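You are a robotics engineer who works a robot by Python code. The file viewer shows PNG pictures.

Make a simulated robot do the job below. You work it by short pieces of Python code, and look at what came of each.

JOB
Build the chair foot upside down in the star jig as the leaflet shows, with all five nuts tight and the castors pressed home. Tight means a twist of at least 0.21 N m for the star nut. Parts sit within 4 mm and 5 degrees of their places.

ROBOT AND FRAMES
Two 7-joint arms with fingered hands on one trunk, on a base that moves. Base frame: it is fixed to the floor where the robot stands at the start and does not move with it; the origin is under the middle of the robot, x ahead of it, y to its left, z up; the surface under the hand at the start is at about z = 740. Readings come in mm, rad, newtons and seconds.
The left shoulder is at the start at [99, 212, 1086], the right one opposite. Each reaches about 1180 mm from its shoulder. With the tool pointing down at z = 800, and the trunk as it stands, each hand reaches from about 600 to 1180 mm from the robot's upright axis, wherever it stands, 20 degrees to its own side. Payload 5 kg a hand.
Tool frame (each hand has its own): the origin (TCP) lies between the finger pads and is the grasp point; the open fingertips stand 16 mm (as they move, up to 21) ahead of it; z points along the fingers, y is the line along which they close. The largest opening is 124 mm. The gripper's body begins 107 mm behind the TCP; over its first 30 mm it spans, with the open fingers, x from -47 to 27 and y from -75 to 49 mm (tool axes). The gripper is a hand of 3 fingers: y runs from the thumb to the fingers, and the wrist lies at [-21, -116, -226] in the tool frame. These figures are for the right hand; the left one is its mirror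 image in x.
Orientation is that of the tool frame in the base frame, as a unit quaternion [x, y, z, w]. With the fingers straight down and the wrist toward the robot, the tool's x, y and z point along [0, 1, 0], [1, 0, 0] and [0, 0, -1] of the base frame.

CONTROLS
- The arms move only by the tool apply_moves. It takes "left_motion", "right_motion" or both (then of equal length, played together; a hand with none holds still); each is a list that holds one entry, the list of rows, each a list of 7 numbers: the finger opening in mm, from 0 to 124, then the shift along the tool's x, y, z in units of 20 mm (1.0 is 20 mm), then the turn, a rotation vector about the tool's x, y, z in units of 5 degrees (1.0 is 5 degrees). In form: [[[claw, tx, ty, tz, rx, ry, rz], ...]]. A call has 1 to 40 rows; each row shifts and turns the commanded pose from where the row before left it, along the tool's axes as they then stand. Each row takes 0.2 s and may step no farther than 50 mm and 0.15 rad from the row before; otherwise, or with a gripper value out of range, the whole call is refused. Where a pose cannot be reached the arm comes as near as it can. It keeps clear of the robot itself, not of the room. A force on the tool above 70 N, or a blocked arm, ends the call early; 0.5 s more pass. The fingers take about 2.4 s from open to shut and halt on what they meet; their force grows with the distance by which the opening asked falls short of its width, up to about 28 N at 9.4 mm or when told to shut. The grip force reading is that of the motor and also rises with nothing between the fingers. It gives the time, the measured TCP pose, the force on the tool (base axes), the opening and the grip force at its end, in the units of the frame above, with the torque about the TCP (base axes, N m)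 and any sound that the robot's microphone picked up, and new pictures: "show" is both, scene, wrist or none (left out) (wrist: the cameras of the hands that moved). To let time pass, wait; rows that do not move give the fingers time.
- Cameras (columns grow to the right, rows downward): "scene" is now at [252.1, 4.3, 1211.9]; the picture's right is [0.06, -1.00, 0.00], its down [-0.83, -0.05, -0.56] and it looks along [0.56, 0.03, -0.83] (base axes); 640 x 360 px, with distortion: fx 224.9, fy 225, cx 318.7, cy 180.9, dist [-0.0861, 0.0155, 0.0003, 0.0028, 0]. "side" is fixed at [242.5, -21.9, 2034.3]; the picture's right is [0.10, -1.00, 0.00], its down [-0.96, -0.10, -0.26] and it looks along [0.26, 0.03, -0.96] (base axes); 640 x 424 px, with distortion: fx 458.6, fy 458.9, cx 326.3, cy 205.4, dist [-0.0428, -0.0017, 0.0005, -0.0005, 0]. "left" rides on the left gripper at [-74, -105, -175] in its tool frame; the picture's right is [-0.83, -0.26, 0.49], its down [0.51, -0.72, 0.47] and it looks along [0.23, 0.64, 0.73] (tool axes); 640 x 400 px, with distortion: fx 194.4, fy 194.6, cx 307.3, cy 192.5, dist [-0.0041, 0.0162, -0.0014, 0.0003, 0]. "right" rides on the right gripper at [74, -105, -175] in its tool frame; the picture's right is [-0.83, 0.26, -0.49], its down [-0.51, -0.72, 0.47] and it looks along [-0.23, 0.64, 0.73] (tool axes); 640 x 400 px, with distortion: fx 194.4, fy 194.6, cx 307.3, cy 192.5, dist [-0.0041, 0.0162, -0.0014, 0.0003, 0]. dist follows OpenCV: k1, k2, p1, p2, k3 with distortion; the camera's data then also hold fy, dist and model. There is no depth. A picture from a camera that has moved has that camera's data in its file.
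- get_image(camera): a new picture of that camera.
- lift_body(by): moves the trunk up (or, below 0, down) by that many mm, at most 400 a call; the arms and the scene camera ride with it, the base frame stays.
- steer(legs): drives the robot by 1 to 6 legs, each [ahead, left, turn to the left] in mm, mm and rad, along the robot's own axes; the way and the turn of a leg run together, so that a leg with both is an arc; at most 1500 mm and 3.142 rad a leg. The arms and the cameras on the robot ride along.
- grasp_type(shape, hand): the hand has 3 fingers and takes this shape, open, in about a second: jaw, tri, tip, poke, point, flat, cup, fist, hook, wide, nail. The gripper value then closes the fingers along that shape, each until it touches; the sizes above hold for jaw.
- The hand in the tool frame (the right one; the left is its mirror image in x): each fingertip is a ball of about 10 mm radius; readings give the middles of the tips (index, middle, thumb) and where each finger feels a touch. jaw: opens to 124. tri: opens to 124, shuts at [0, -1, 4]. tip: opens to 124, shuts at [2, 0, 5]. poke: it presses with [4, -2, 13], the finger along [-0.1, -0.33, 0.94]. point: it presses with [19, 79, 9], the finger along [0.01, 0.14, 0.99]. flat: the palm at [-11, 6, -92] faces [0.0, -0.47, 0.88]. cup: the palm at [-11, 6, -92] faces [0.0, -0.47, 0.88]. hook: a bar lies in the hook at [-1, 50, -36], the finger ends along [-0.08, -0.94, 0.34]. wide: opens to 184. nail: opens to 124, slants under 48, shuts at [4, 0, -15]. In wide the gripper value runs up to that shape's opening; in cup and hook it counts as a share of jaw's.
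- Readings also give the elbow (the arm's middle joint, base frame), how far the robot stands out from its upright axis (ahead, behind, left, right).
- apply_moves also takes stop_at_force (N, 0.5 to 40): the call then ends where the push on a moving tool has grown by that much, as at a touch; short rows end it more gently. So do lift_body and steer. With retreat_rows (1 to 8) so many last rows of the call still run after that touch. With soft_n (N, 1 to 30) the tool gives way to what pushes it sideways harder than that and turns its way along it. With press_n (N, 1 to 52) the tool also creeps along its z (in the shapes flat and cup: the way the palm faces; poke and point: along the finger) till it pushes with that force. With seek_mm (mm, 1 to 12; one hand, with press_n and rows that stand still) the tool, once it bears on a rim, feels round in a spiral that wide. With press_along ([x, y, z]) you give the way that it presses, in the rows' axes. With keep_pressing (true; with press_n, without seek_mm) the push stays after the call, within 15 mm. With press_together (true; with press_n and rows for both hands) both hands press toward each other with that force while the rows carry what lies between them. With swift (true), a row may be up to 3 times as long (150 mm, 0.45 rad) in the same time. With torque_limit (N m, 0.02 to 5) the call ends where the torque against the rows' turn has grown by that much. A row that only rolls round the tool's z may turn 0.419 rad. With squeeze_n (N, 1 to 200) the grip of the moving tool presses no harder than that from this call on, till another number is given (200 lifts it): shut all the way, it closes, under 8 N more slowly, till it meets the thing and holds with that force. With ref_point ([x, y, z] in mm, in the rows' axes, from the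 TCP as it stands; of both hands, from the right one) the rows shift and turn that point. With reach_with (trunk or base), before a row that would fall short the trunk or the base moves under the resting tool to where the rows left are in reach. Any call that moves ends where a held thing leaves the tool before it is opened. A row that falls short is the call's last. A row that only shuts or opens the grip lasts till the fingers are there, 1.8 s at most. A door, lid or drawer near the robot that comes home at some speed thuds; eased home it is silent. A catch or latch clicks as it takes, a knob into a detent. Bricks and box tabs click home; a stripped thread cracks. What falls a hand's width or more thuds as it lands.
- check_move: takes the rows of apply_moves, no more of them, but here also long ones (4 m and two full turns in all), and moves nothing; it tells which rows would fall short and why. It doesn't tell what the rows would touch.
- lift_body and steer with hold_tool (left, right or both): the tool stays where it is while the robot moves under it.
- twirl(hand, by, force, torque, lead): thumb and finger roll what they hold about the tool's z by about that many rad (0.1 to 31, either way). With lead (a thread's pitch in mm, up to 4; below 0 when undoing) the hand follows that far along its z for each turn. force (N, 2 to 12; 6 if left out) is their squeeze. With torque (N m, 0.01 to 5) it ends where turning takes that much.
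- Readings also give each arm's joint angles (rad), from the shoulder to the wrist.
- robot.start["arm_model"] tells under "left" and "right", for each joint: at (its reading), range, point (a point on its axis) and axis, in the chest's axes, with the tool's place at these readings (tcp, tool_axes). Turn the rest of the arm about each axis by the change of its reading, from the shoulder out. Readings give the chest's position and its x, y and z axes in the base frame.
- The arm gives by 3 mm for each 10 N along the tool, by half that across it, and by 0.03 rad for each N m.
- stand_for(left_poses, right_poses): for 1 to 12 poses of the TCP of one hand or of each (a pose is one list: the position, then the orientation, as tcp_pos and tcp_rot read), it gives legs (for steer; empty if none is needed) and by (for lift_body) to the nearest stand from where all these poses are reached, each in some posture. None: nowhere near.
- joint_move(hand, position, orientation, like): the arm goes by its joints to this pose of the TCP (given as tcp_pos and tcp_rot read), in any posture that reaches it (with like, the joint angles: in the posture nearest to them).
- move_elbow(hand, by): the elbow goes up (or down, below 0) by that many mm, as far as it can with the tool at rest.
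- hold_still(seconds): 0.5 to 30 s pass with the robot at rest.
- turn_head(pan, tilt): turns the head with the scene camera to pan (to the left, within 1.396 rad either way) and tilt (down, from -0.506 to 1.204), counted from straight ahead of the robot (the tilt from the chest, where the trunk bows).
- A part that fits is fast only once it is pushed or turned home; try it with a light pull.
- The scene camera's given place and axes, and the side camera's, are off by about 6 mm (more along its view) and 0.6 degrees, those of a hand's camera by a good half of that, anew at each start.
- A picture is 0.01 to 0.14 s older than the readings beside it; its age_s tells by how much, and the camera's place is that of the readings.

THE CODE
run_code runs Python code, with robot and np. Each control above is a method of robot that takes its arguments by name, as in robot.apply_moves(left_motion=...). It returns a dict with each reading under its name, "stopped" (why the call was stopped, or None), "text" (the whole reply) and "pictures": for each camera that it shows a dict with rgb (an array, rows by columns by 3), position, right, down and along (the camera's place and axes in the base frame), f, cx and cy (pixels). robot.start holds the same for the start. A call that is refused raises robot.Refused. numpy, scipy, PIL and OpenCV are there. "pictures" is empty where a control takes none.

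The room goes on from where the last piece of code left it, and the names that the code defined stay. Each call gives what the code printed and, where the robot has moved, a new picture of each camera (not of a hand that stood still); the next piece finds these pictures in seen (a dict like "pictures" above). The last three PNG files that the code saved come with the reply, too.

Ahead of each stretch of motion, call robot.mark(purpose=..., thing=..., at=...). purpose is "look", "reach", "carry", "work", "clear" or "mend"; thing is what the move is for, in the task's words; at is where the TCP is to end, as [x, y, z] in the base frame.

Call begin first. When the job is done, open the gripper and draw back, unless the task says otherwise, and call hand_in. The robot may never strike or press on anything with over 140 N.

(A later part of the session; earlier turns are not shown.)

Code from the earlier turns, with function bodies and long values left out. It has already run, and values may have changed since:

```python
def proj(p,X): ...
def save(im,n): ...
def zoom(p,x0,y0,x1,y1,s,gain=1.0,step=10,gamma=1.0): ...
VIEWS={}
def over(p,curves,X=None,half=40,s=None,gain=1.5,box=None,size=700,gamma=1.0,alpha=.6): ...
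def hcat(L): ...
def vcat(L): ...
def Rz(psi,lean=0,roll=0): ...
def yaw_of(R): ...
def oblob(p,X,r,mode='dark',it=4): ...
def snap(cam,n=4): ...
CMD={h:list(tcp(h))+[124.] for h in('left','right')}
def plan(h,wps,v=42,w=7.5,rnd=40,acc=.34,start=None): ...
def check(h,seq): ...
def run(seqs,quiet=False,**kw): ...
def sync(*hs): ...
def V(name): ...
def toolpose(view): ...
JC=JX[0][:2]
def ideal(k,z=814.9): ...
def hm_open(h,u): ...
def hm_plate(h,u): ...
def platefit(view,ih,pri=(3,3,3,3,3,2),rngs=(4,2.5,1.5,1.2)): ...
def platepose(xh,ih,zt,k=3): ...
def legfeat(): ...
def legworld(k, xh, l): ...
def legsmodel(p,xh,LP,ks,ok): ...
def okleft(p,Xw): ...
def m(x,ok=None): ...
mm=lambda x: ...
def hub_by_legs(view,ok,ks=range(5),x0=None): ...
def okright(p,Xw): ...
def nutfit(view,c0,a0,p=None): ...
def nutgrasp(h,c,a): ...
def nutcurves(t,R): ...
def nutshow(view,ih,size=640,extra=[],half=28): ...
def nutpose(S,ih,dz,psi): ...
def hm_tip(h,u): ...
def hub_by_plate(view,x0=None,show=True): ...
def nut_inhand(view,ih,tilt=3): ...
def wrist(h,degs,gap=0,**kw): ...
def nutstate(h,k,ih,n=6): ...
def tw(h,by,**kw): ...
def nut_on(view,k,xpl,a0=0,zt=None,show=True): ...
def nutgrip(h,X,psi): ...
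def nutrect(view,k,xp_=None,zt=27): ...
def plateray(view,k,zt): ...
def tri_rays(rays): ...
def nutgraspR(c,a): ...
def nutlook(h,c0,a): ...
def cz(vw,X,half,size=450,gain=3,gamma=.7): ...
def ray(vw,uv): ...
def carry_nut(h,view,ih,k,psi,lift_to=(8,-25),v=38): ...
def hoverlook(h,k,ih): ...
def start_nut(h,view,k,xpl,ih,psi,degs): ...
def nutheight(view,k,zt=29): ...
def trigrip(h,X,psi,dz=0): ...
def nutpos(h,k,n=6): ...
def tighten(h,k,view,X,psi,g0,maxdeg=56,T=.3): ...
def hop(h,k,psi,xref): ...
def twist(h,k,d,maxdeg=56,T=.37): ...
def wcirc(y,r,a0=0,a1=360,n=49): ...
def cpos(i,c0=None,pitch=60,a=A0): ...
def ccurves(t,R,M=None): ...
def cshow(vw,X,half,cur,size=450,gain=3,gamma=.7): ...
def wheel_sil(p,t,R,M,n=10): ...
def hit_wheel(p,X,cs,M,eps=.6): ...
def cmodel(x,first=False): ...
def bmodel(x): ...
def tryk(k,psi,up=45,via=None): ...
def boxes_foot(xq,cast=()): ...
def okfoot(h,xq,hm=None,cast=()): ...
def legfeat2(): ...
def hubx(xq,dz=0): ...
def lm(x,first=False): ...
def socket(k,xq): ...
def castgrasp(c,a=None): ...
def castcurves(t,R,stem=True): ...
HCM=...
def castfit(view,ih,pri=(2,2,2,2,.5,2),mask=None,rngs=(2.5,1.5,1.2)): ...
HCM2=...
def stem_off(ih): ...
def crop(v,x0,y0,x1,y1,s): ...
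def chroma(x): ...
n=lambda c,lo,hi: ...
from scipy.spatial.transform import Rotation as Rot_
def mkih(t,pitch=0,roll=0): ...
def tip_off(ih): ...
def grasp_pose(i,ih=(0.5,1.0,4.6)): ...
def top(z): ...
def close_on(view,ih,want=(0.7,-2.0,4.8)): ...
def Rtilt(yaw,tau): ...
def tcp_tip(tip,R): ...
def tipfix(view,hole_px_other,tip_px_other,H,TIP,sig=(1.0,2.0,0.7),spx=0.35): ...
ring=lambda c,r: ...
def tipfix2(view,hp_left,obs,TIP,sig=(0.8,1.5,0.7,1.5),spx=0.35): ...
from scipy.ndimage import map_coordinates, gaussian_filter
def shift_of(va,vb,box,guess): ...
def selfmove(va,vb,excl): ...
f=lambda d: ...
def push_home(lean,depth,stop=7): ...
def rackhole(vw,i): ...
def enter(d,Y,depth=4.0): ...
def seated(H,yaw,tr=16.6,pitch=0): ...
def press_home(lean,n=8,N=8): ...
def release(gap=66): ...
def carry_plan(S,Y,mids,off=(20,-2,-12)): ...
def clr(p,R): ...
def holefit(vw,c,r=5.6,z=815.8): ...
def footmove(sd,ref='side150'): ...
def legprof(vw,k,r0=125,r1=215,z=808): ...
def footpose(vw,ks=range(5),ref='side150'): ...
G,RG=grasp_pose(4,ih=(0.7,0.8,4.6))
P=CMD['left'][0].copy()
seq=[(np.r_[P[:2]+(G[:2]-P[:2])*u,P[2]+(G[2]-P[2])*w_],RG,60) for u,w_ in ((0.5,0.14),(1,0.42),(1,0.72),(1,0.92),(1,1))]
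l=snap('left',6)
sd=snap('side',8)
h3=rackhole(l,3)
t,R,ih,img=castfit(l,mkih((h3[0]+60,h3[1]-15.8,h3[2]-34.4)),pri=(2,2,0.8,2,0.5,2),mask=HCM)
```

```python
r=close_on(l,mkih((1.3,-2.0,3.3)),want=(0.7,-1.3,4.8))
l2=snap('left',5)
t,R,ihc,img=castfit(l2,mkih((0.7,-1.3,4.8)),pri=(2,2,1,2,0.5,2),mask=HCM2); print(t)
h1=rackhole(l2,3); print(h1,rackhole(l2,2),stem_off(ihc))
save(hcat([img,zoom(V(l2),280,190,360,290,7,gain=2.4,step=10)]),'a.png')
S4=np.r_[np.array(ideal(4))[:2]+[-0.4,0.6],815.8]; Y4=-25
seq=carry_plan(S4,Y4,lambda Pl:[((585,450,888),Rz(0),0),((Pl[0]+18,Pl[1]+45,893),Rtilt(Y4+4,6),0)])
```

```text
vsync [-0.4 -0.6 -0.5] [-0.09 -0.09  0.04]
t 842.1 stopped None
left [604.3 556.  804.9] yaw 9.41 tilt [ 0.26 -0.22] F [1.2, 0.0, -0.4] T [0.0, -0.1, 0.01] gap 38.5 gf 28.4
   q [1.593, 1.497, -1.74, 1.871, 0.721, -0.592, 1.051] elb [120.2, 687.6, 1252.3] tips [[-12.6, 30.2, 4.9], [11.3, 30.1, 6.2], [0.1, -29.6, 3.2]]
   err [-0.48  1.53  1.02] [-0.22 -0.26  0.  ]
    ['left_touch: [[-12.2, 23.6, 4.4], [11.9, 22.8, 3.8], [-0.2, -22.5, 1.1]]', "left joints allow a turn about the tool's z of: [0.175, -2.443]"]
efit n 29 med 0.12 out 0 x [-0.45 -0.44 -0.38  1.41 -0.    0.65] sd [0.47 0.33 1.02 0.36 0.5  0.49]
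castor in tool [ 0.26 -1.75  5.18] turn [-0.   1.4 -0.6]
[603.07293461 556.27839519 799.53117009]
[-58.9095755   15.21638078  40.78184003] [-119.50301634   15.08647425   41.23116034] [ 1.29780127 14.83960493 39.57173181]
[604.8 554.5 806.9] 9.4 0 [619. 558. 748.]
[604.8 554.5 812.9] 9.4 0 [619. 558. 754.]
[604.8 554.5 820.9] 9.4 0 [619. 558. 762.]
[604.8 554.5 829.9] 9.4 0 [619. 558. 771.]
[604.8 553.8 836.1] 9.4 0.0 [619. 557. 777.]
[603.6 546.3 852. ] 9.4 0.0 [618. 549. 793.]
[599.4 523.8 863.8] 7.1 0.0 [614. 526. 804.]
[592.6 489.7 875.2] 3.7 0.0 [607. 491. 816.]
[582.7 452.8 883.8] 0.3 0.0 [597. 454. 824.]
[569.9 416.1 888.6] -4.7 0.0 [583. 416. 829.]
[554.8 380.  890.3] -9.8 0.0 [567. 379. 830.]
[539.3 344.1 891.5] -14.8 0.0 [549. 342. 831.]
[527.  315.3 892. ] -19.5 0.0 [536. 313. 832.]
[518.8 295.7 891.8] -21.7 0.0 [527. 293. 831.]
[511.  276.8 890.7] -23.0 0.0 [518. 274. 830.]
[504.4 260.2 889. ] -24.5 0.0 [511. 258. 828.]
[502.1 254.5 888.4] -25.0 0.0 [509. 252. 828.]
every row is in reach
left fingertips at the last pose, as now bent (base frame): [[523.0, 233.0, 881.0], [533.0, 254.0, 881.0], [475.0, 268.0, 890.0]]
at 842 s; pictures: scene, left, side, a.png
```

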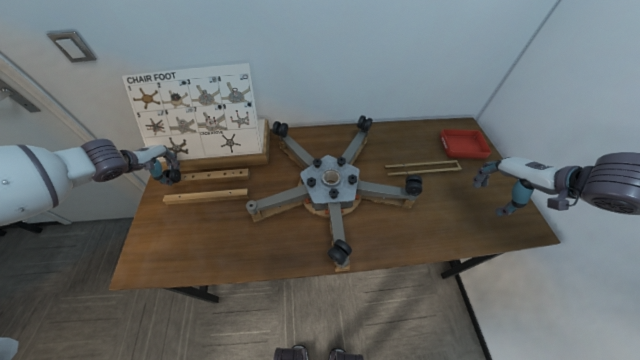

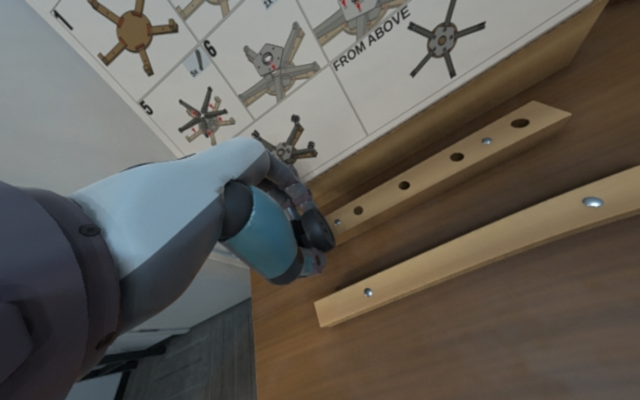

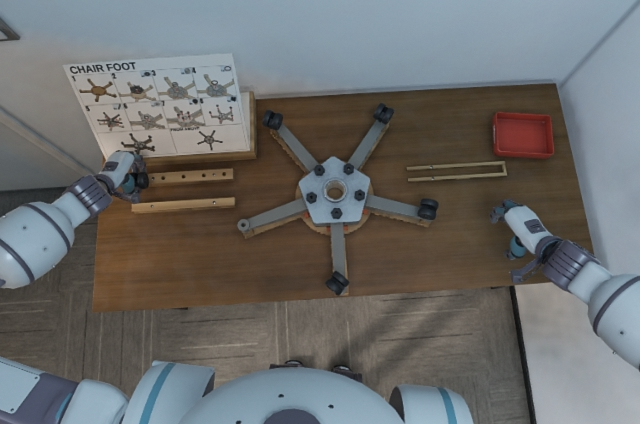

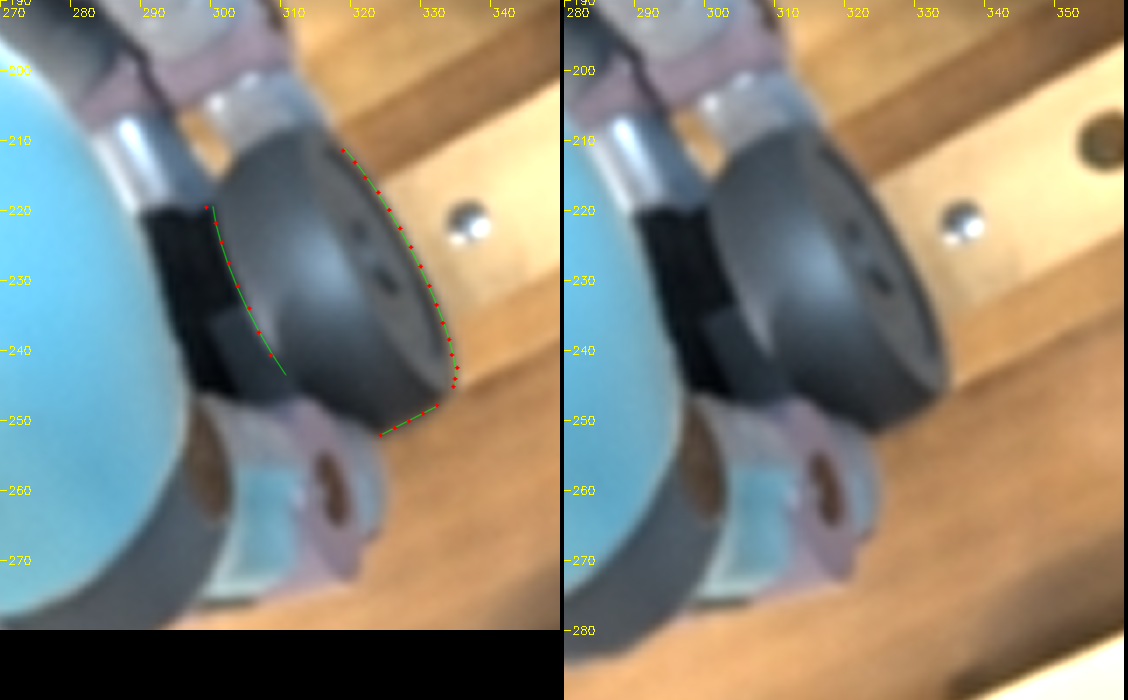

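```python
TIPT=np.array([1.1,14.7,59.3])
robot.mark(purpose='carry',thing='castor',at=[491,238,855])
r=run({'left':seq})
l3=snap('left',6); sc=snap('scene',8)
t,R,ih,img=castfit(l3,ihc,pri=(2,2,1,2,0.5,2),mask=HCM2); print(t)
b=oblob(V(l3),S4,5.5); H4=holefit(l3,b[0])
p,Rr=toolpose(l3); d=p+Rr.apply(TIPT)-H4; print(p,d,Rz(Y4).inv().apply(d))
w=np.ravel(proj(V(sc),S4)).astype(int)
save(hcat([img,zoom(V(l3),300,195,380,285,7,gain=1.8,step=10),zoom(V(sc),w[0]-24,w[1]-22,w[0]+12,w[1]+12,18,gain=2.0,step=5)]),'a.png')
```

```text
t 846.3 stopped None
left [499.9 255.5 890. ] yaw -24.89 tilt [-6.2   2.69] F [0.1, 1.3, -0.4] T [0.01, 0.02, 0.0] gap 38.4 gf 27.6
   q [1.593, 1.347, -1.604, 2.367, 0.853, -0.946, 0.78] elb [190.2, 670.2, 1235.9] tips [[-12.6, 30.2, 4.9], [11.3, 30.1, 6.2], [0.1, -29.6, 3.2]]
   err [-2.16  1.04  1.56] [-0.24 -0.13  0.13]
    ['left_touch: [[-12.5, 24.1, 3.9], [10.9, 22.8, 3.8], [0.3, -22.8, 2.6]]', "left joints allow a turn about the tool's z of: [3.84, -1.92]"]
efit n 28 med 0.10 out 0 x [-0.36 -0.24 -0.05 -0.19 -0.    0.76] sd [0.44 0.27 0.91 0.35 0.5  0.44]
castor in tool [ 0.02 -2.11  5.24] turn [-0.   1.2 -1.4]
[499.51996879 256.65476181 885.11523604]
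hole [503.1  232.63   5.81] rms 0.34 px [339.1  230.51]
[501.97025042 255.51062899 890.07480395] [ 6.26825252 20.53746772 13.66540881] [ 21.26234491  -2.99854284 -13.66540881]
at 846 s; pictures: scene, left, side, a.png
```

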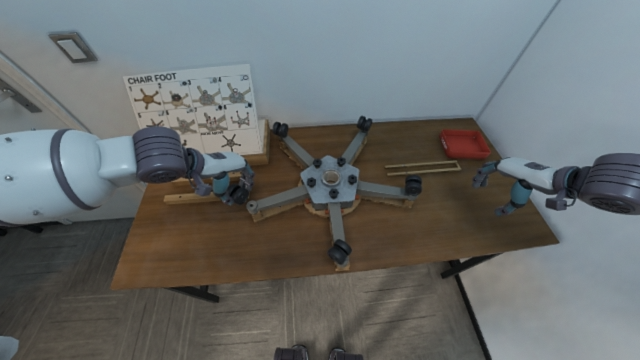

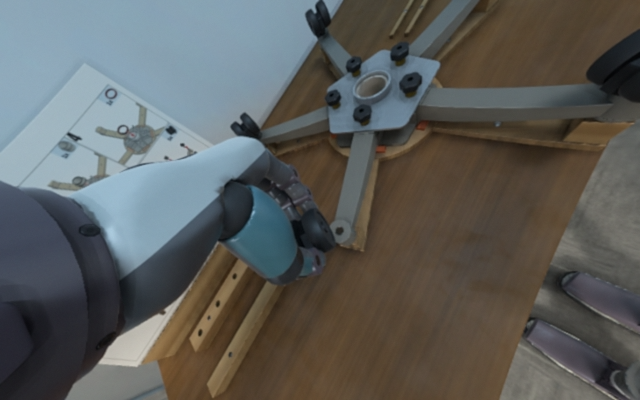

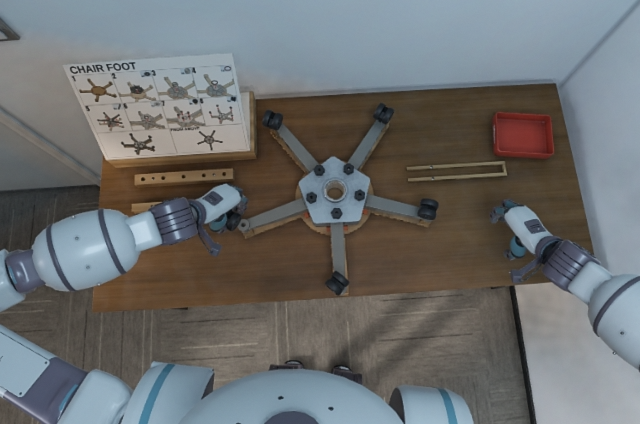

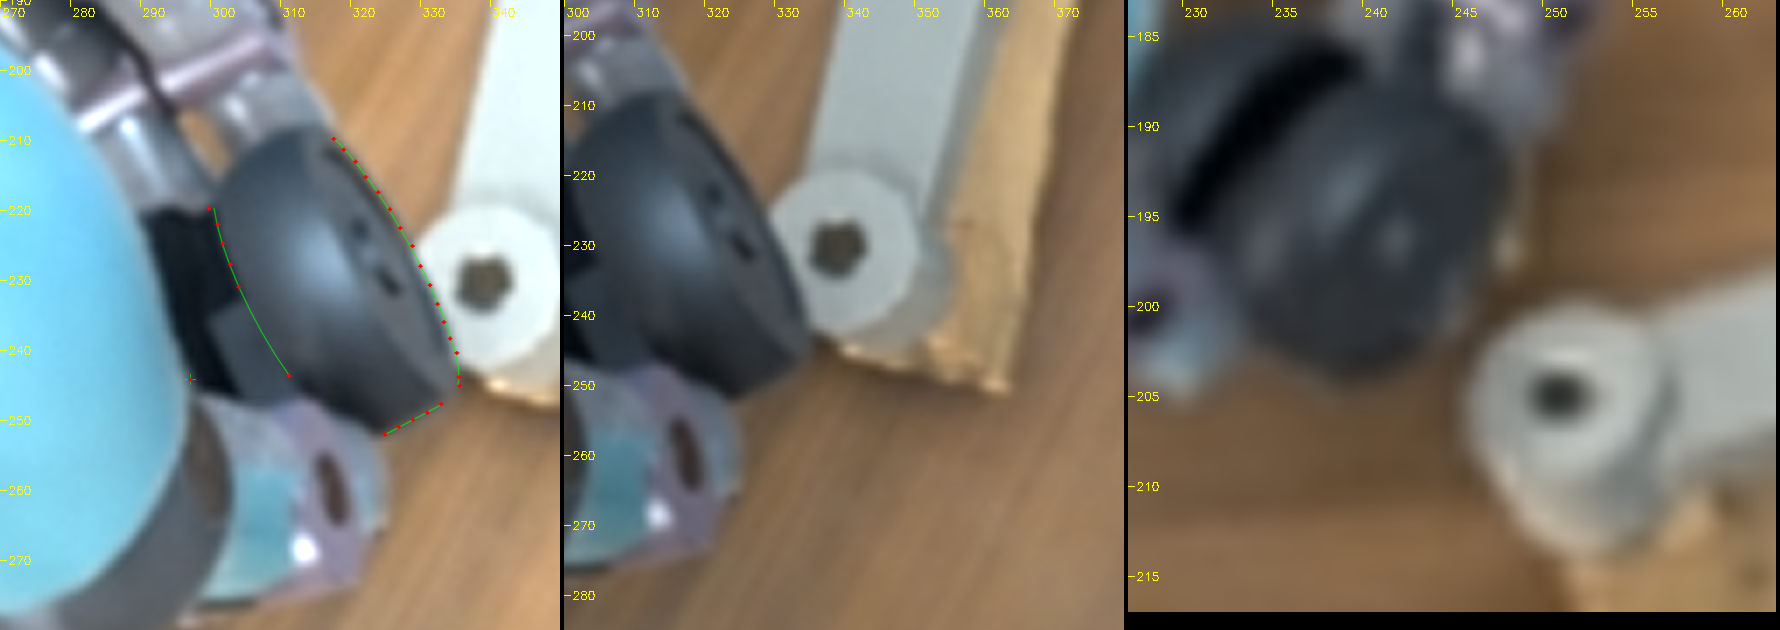

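```python
robot.mark(purpose='work',thing='castor',at=[491,238,855])
r=enter(np.array([6.2,20.5,13.5]),Y4)
l4=snap('left',6); sc2=snap('scene',6)
t4,R4,ih4,img=castfit(l4,ih,pri=(2,2,1.5,2,0.5,2),mask=HCM2); print(t4,'axle-hole',Rz(Y4).inv().apply(t4-H4))
save(hcat([img,zoom(V(l4),300,195,380,285,7,gain=1.8,step=10),zoom(V(sc2),w[0]-24,w[1]-22,w[0]+12,w[1]+12,18,gain=2.0,step=5)]),'a.png')
```

```text
t 849.0 stopped None
left [494.5 234.6 873.7] yaw -24.89 tilt [-6.2   2.69] F [0.4, -1.7, -0.9] T [-0.02, 0.02, -0.01] gap 35.3 gf 28.7
   q [1.62, 1.304, -1.67, 2.379, 0.78, -0.955, 0.86] elb [208.6, 662.7, 1226.0] tips [[-11.5, 27.9, 4.5], [12.6, 27.3, 4.3], [-0.6, -27.2, 2.8]]
   err [-0.73  0.34  2.76] [-0.24 -0.13  0.13]
    ['left_touch: [[-12.1, 22.5, 4.0], [12.5, 22.4, 3.9], [-0.3, -22.7, 3.4]]', "left joints allow a turn about the tool's z of: [3.84, -1.92]"]
efit n 29 med 0.12 out 0 x [ 0.73  0.79 -2.72 -1.27 -0.   -0.43] sd [1.08 0.67 2.42 0.62 0.5  0.53]
castor in tool [ 0.89 -1.4   7.94] turn [-0.  -0.1 -1. ]
[492.28047613 237.62916747 864.6773734 ] axle-hole [ -0.04407923 -11.92282535 -48.8773734 ]
at 849 s; pictures: scene, left, side, a.png
```

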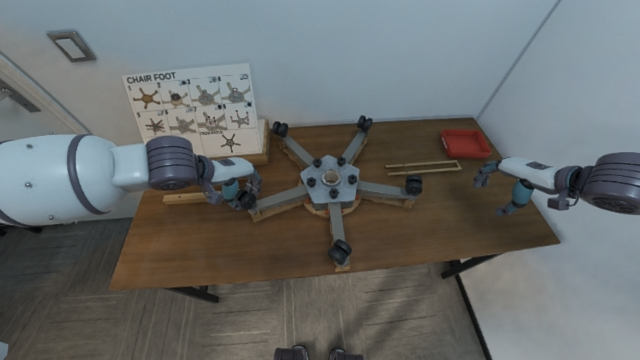

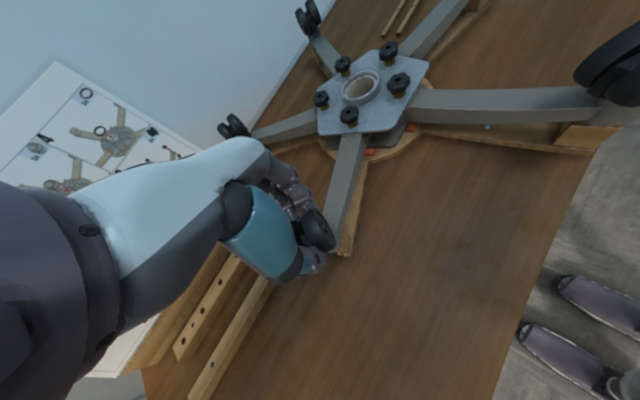

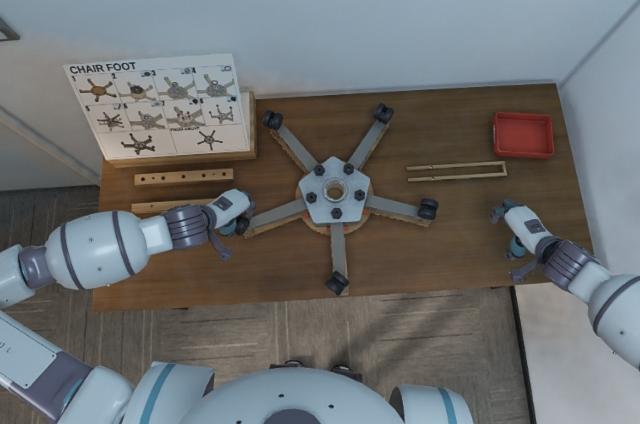

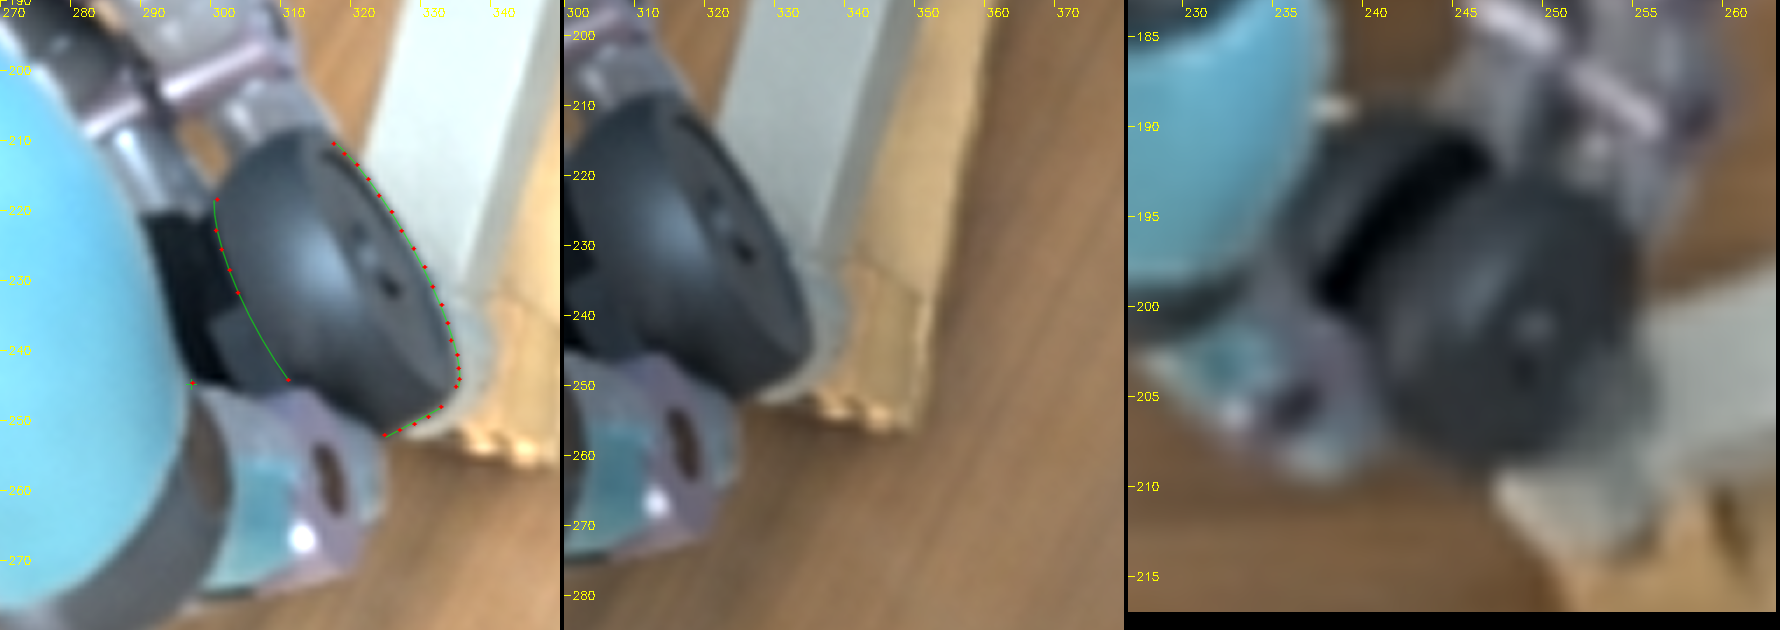

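```python
def press_home2(lean,side,n=9,N=8):
    P,Rn=CMD['left'][0].copy(),CMD['left'][1]
    pt=TIPT-np.array([0,0,2.]); piv=P+Rn.apply(pt); seq=[]
    for u in ([0.35,0.75]+[1]*(n-2)):
        Ru=Rn*Rot_.from_rotvec(np.radians([-lean*u,0,0])); seq.append((piv+u*np.array(side)-Ru.apply(pt),Ru,0))
    dn=Ru.inv().apply([0,0,-1.])
    return run({'left':seq},press_n=N,press_along=list(map(float,dn)))
r=press_home2(3.1,(0,-0.5,0))
l5=snap('left',5); sd=snap('side',8)
t5,R5,ih5,img=castfit(l5,ih,pri=(2,2,1.0,2,0.5,2),mask=HCM2); print(t5,'axle-hole',Rz(Y4).inv().apply(t5-H4))
footpose(sd)
save(img,'a.png')
```

```text
t 851.0 stopped None
left [490.9 236.7 857.6] yaw -24.85 tilt [-3.31  1.56] F [-1.6, 2.0, 8.0] T [-0.01, 0.07, 0.04] gap 34.7 gf 27.7
   q [1.564, 1.321, -1.677, 2.384, 0.654, -0.895, 0.915] elb [198.1, 667.0, 1216.1] tips [[-11.5, 27.9, 4.5], [12.6, 27.3, 4.3], [-0.6, -27.2, 2.8]]
   err [ -1.46   1.6  -12.84] [-0.08 -0.23  0.15]
    ['left_touch: [[-12.6, 22.7, 4.1], [12.9, 22.8, 3.7], [0.7, -22.9, 2.9]]', "left joints allow a turn about the tool's z of: [4.014, -1.92]", 'heard: snap']
efit n 30 med 0.17 out 1 x [-0.6   0.54 -0.41 -1.35 -0.   -0.34] sd [0.5  0.29 1.   0.39 0.5  0.47]
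castor in tool [ 0.56 -2.72  5.64] turn [-0.  -0.1 -1.1]
[488.34375043 237.83278239 852.5243974 ] axle-hole [ -1.52327361 -15.57676189 -36.7243974 ]
side240 legs [-2.08 -0.49  0.91  0.11 -1.56] -> T [0.35 1.49] rot -0.209 res [ 0.04 -0.   -0.04  0.06 -0.06]
  boss 0 [-0.8  3.2] 3.3 | less radial bias 3.4
  boss 1 [-1.1 -1. ] 1.5 | less radial bias 1.0
  boss 2 [ 1.8 -1.9] 2.6 | less radial bias 1.5
  boss 3 [3. 0.] 3.0 | less radial bias 2.2
  boss 4 [-0.4  0.5] 0.7 | less radial bias 0.6
at 851 s; pictures: scene, left, side, a.png
```

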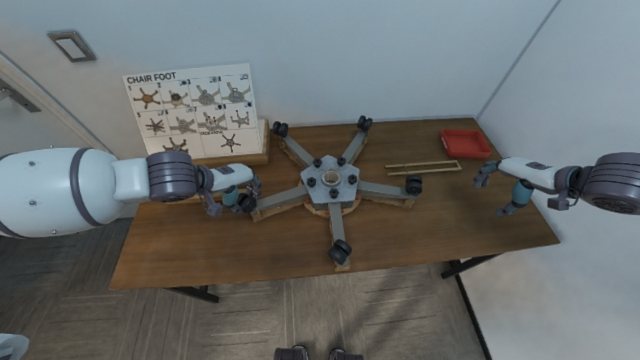

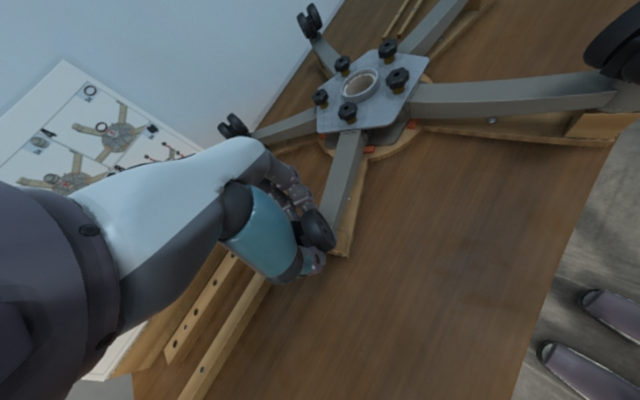

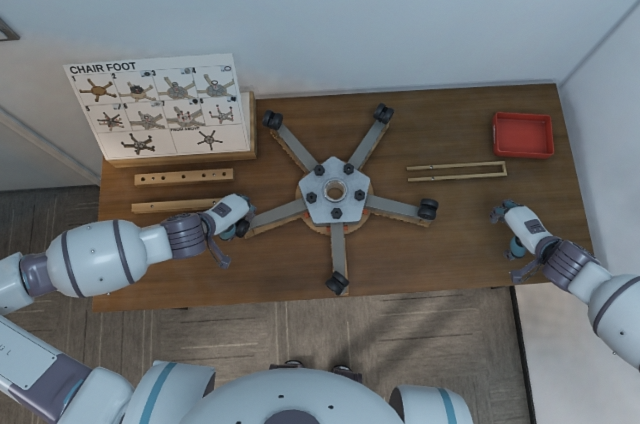

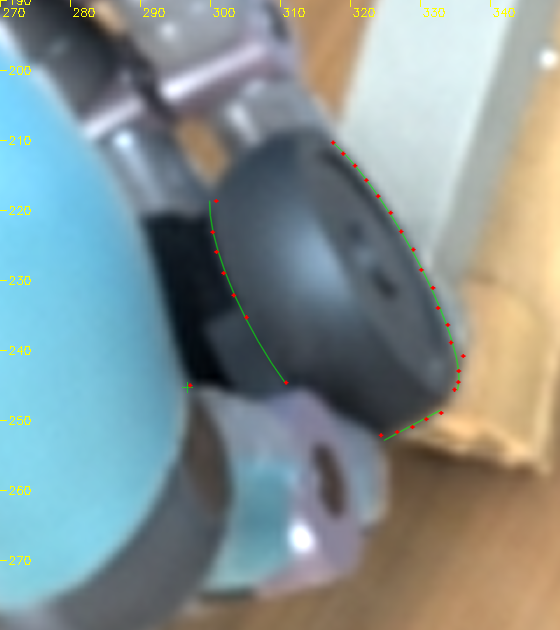

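```python
robot.mark(purpose='mend',thing='chair foot',at=[489,236,857])
sync('left'); CMD['left'][2]=0
P,Rn=CMD['left'][0].copy(),CMD['left'][1]
dv=np.array([-2.6,-0.9,0])
seq=[(P+dv*u+np.array([0,0,z]),Rn,0) for u,z in ((0.2,1.8),(0.55,3.0),(0.88,3.0),(1,3.0))]
r=run({'left':seq},stop_at_force=16)
sd=snap('side',8); footpose(sd)
```

```text
t 852.0 stopped None
left [490.6 236.7 857.9] yaw -24.84 tilt [-3.15  1.52] F [2.5, 0.6, 0.5] T [-0.03, 0.02, 0.06] gap 35.0 gf 28.0
   q [1.56, 1.323, -1.676, 2.389, 0.649, -0.899, 0.918] elb [196.1, 666.6, 1220.4] tips [[-11.5, 27.9, 4.5], [13.0, 28.5, 4.8], [-0.6, -27.2, 2.8]]
   err [ 2.3  0.9 -2.7] [-0.03 -0.16 -0.  ]
    ['left_touch: [[-11.2, 23.0, 3.7], [12.5, 22.8, 4.4], [0.1, -23.1, 2.3]]', "left joints allow a turn about the tool's z of: [4.014, -1.92]"]
side241 legs [-2.06 -0.46  0.91  0.15 -1.61] -> T [0.38 1.51] rot -0.207 res [ 0.02 -0.01 -0.01  0.02 -0.03]
  boss 0 [-0.8  3.2] 3.3 | less radial bias 3.4
  boss 1 [-1.1 -0.9] 1.4 | less radial bias 1.0
  boss 2 [ 1.8 -1.9] 2.6 | less radial bias 1.5
  boss 3 [3. 0.] 3.0 | less radial bias 2.2
  boss 4 [-0.4  0.6] 0.7 | less radial bias 0.6
at 852 s; pictures: scene, side
```

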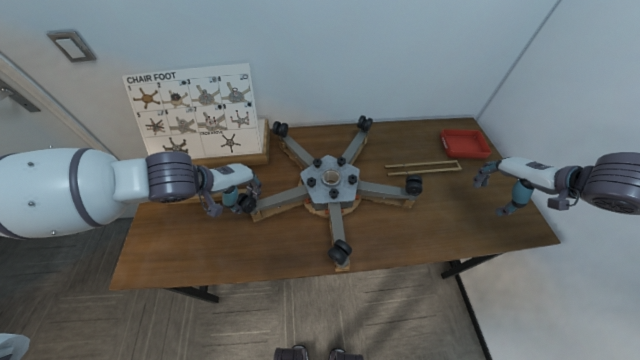

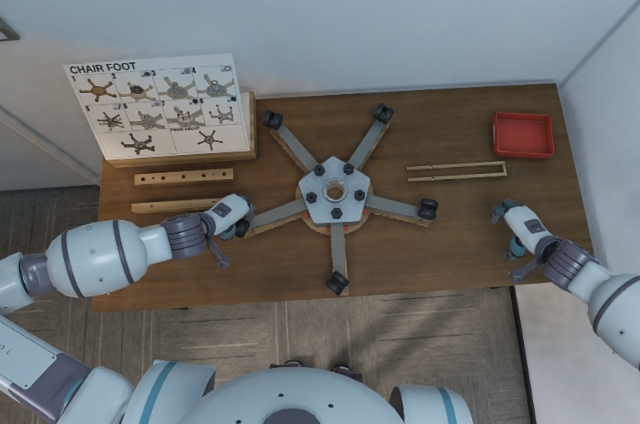

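```python
P,Rn=CMD['left'][0].copy(),CMD['left'][1]
dv=np.array([-2.0,-1.6,0.6])
seq=[(P+dv*u,Rn,0) for u in (0.25,0.6,0.9,1)]
r=run({'left':seq},stop_at_force=9)
sd=snap('side',8); footpose(sd)
```

```text
t 853.3 stopped None
left [490.1 236.  857. ] yaw -24.69 tilt [-3.09  1.42] F [3.1, 2.0, -0.1] T [-0.06, -0.05, 0.1] gap 34.6 gf 27.3
   q [1.559, 1.323, -1.674, 2.393, 0.644, -0.904, 0.925] elb [199.0, 665.4, 1220.9] tips [[-11.5, 27.9, 4.5], [13.0, 28.5, 4.8], [-0.6, -27.2, 2.8]]
   err [ 3.8  1.8 -4.2] [-0.13 -0.22  0.16]
    ['left_touch: [[-12.3, 22.8, 3.3], [12.9, 22.9, 4.1], [0.3, -22.6, 3.0]]', "left joints allow a turn about the tool's z of: [4.014, -1.92]"]
side242 legs [-1.38  0.31  0.84  0.69 -0.59] -> T [0.2  1.13] rot -0.01 res [ 0.27 -0.31  0.23 -0.06 -0.13]
  boss 0 [-0.8  1.9] 2.0 | less radial bias 2.1
  boss 1 [-0.3 -1.5] 1.5 | less radial bias 0.2
  boss 2 [ 2.1 -1.4] 2.5 | less radial bias 1.2
  boss 3 [2.1 0.3] 2.1 | less radial bias 1.4
  boss 4 [-1.4 -0.3] 1.4 | less radial bias 1.6
at 853 s; pictures: scene, side
```

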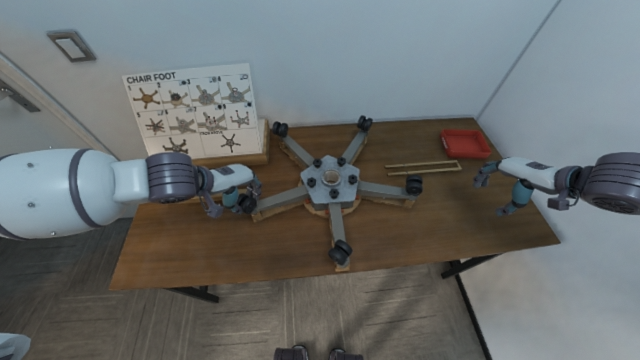

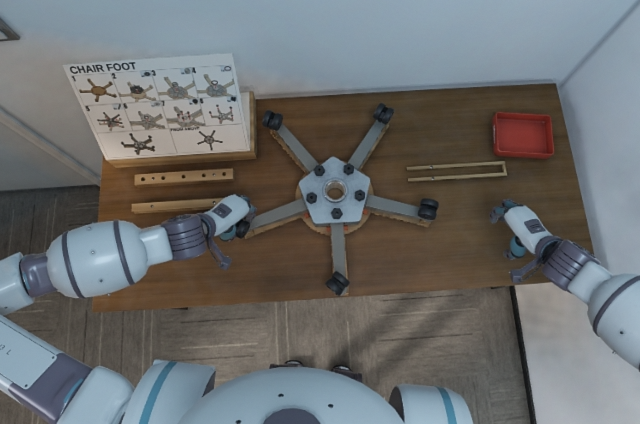

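```python
P,Rn=release(gap=70)
robot.mark(purpose='clear',thing='castor',at=[480,420,925])
seq=plan('left',[((P[0],P[1],905),Rz(-24),70,25),((P[0]-2,P[1]+55,920),Rz(-21),70),((480,420,925),Rz(-15),70)],rnd=30)
c=check('left',seq); print(c); assert 'every row' in c
r=run({'left':seq})
sd=snap('side',10); sc=snap('scene',8); l=snap('left',8); rr=snap('right',8)
footpose(sd)
save(zoom(V(sd),200,80,470,310,4,gain=1.5,step=20),'a.png')
save(zoom(V(l),300,0,640,300,3,gain=1.7,step=20),'b.png')
save(zoom(V(rr),0,0,320,200,4,gain=1.7,step=20),'c.png')
```

```text
t 854.9 stopped None
left [489.3 233.  857.9] yaw -24.91 tilt [-2.99  1.49] F [0.6, -0.2, -0.1] T [0.01, -0.04, -0.07] gap 70.2 gf 0.0
   q [1.559, 1.321, -1.674, 2.395, 0.644, -0.904, 0.923] elb [199.0, 665.4, 1220.9] tips [[-11.9, 45.1, 4.9], [12.6, 45.0, 4.9], [0.7, -46.7, 2.6]]
   err [-0.8 -3.   0.9] [ 0.05 -0.1  -0.22]
    ["left joints allow a turn about the tool's z of: [4.014, -1.92]"]
every row is in reach
left fingertips at the last pose, as now bent (base frame): [[519.0, 398.0, 920.0], [525.0, 421.0, 920.0], [433.0, 433.0, 922.0]]
t 857.1 stopped None
left [479.1 420.3 925.2] yaw -15.37 tilt [-0.27 -0.21] F [-1.1, -0.3, -0.1] T [-0.04, -0.01, -0.03] gap 70.3 gf 0.1
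   q [1.618, 1.744, -1.609, 2.335, 0.995, -0.668, 0.569] elb [13.3, 686.7, 1297.4] tips [[-11.9, 45.1, 4.9], [12.6, 45.0, 4.9], [0.9, -46.1, 3.8]]
   err [-0.9  0.3  0.2] [-0.21  0.27 -0.37]
    ["left joints allow a turn about the tool's z of: [3.665, -2.269]"]
side243 legs [-1.31 -0.44  0.76  0.71 -0.44] -> T [-0.17  1.1 ] rot -0.049 res [ 0.06 -0.03 -0.    0.04 -0.06]
  boss 0 [-1.2  2. ] 2.4 | less radial bias 2.2
  boss 1 [-0.9 -1.5] 1.7 | less radial bias 0.7
  boss 2 [ 1.6 -1.6] 2.3 | less radial bias 1.1
  boss 3 [1.9 0.1] 1.9 | less radial bias 1.3
  boss 4 [-1.6 -0.2] 1.6 | less radial bias 1.7
at 857 s; pictures: scene, left, side, a.png, b.png, c.png
```

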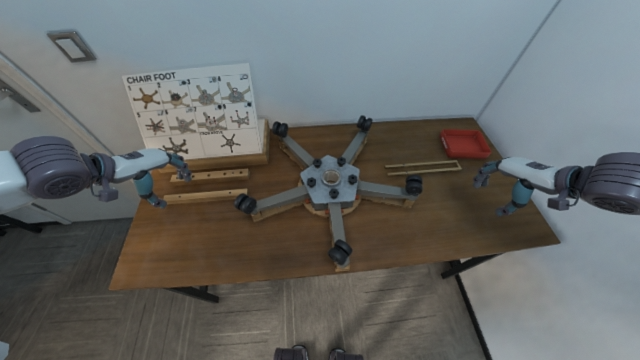

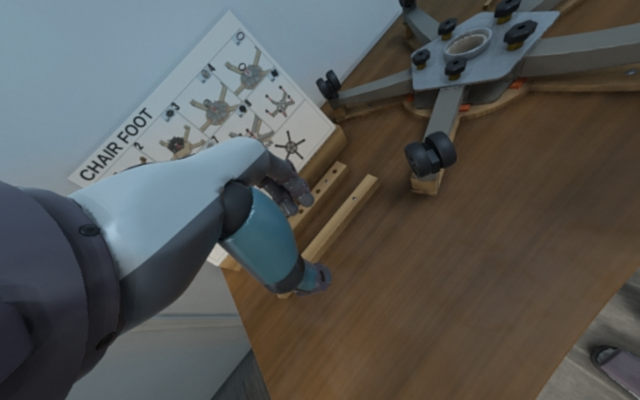

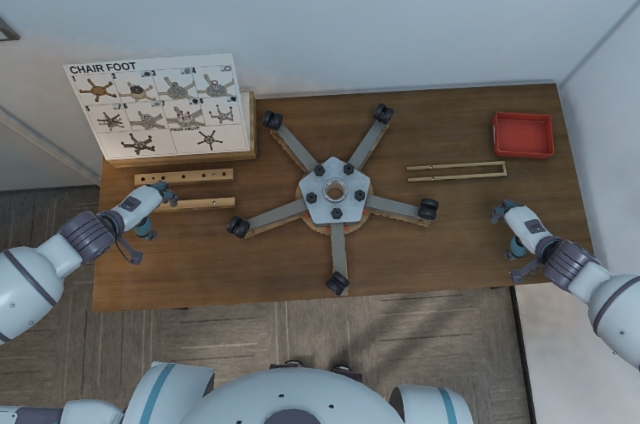

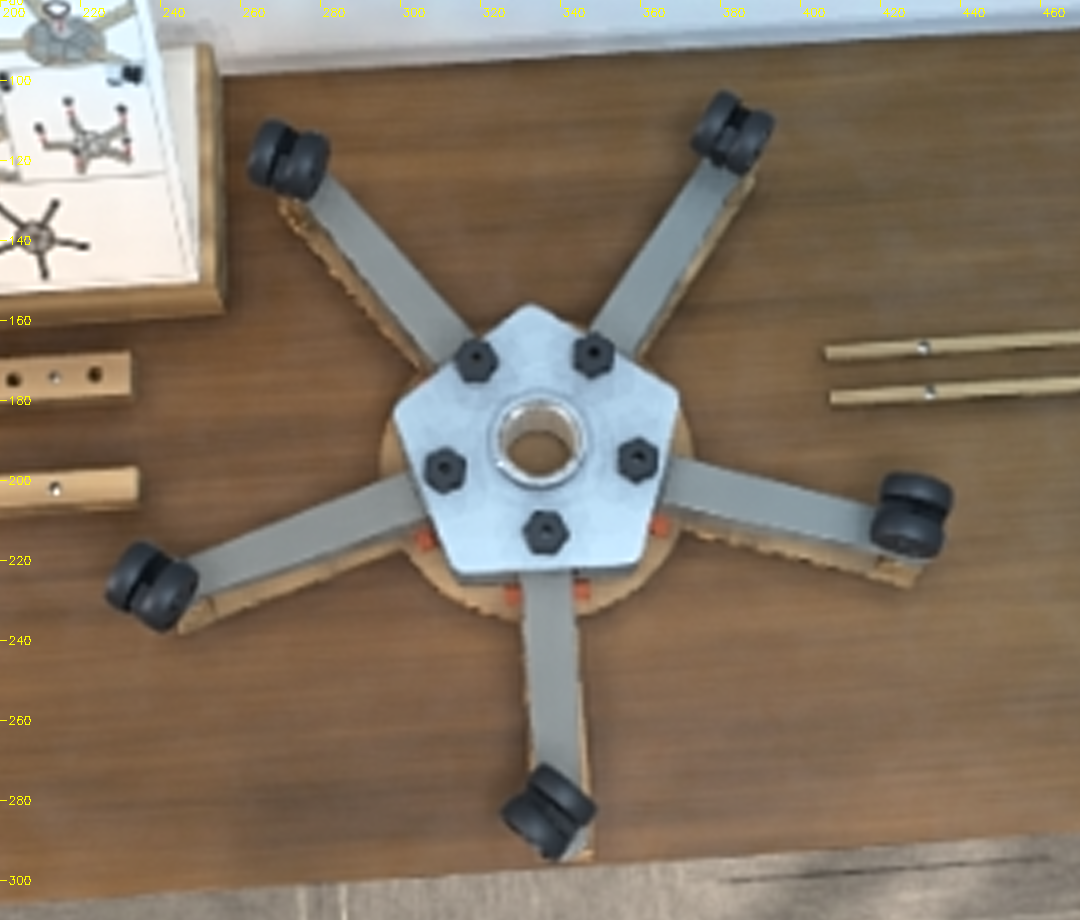

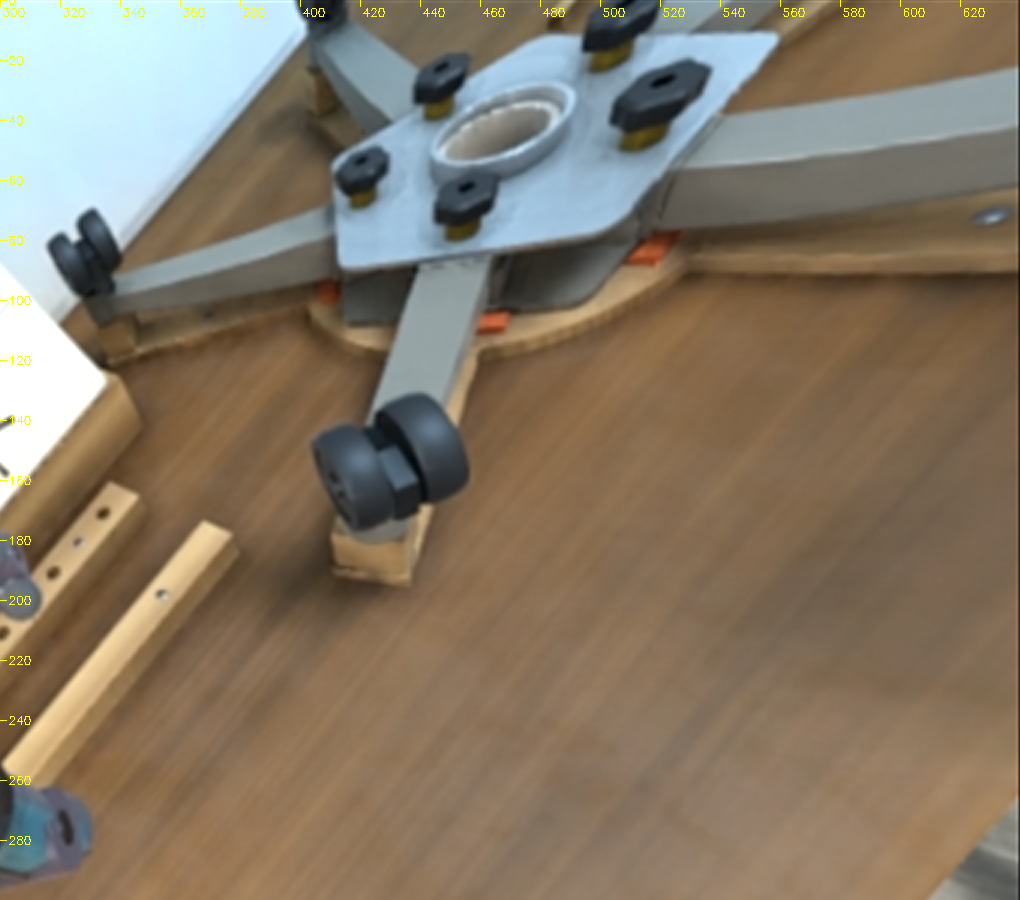

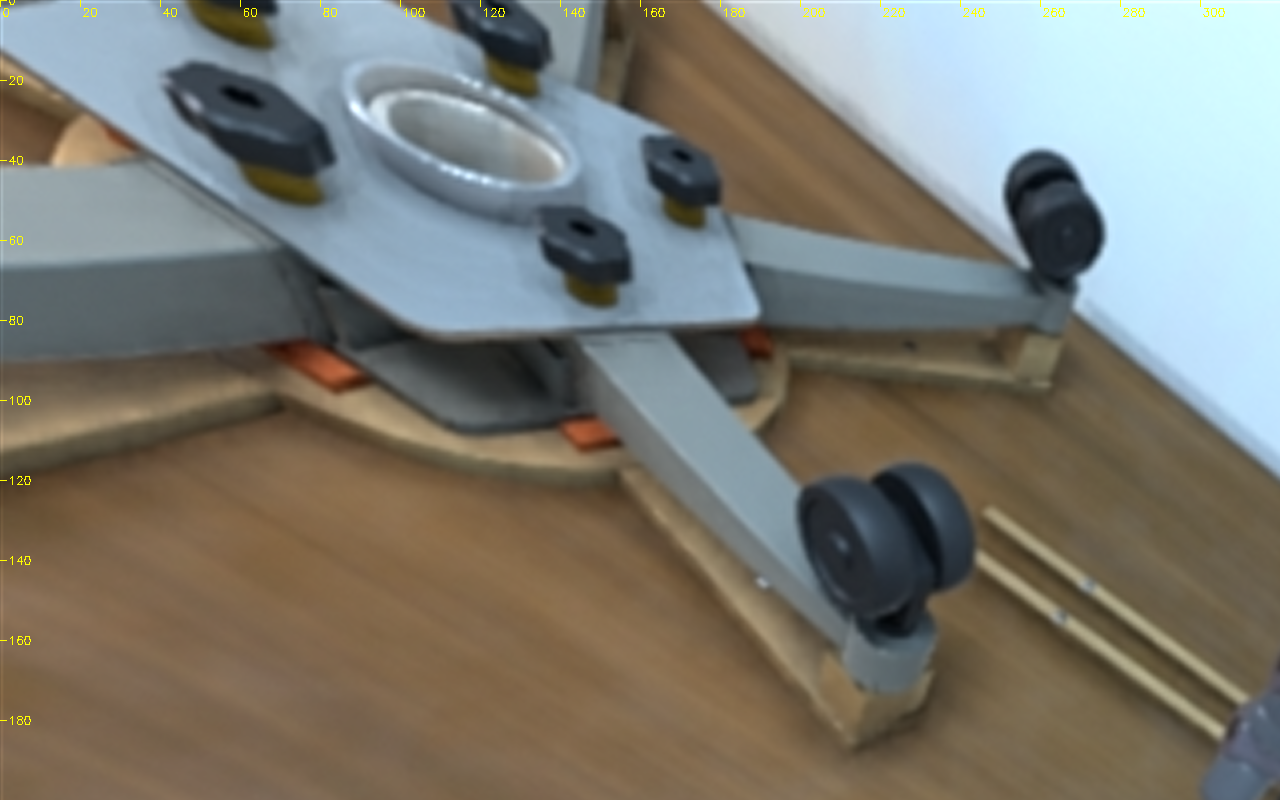

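```python
ims=[]
x=np.array([-0.17,1.1]); rot=-0.049
def holenow(old,k):
    Hb=oblob(V(old),np.r_[np.array(ideal(k))[:2],815.8],5.5)[0]
    a=np.radians(-170.6+72*k); return Hb+np.r_[x+np.radians(rot)*270*np.array([-np.sin(a),np.cos(a)]),0]
yaws={0:-124,1:-99,2:-26.6,3:-13,4:-24}
for now,old,half,box in ((sd,'side150',17,(400,155,520,185)),(sc,'scene151',15,(380,125,495,178))):
    row=[]
    for k in range(5):
        Hb=holenow(old,k); tt,Rc=seated(Hb,yaws[k],tr=14)
        sh=shift_of(old,now,box,(0,0))
        vv=dict(V(old)); vv['rgb']=V(now)['rgb']; vv['f32']=V(now)['f32']; vv['cx']=vv['cx']+sh[0]; vv['cy']=vv['cy']+sh[1]
        row.append(over(vv,castcurves(tt,Rc,stem=False),X=tt-np.array([0,0,5]),half=half,size=380,gain=2,alpha=0.45))
    ims.append(hcat(row))
save(vcat(ims),'a.png')
save(hcat([zoom(V(l4),540,20,640,140,7,gain=2.2,step=20),zoom(V(l),305,60,355,125,13,gain=2.2,step=10)]),'b.png')
save(vcat([hcat([zoom(V('side150'),300,155,370,225,8,gain=1.5,step=10),zoom(V(sd),300,155,370,225,8,gain=1.5,step=10)]),hcat([zoom(V('side0'),40,40,600,300,1,gain=1.3,step=100),zoom(V(sd),40,40,600,300,1,gain=1.3,step=100)])]),'c.png')
for nm,box in (('leaflet',(75,62,225,100)),('tray',(488,108,558,162)),('gauge',(402,158,512,184))):
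    print(nm,np.round(shift_of('side0',sd,box,(0,0)),2))
```

```text
leaflet [ 0. -0.]
tray [-0.   -0.04]
gauge [ -0.01 -39.78]
at 857 s; pictures: a.png, b.png, c.png
```

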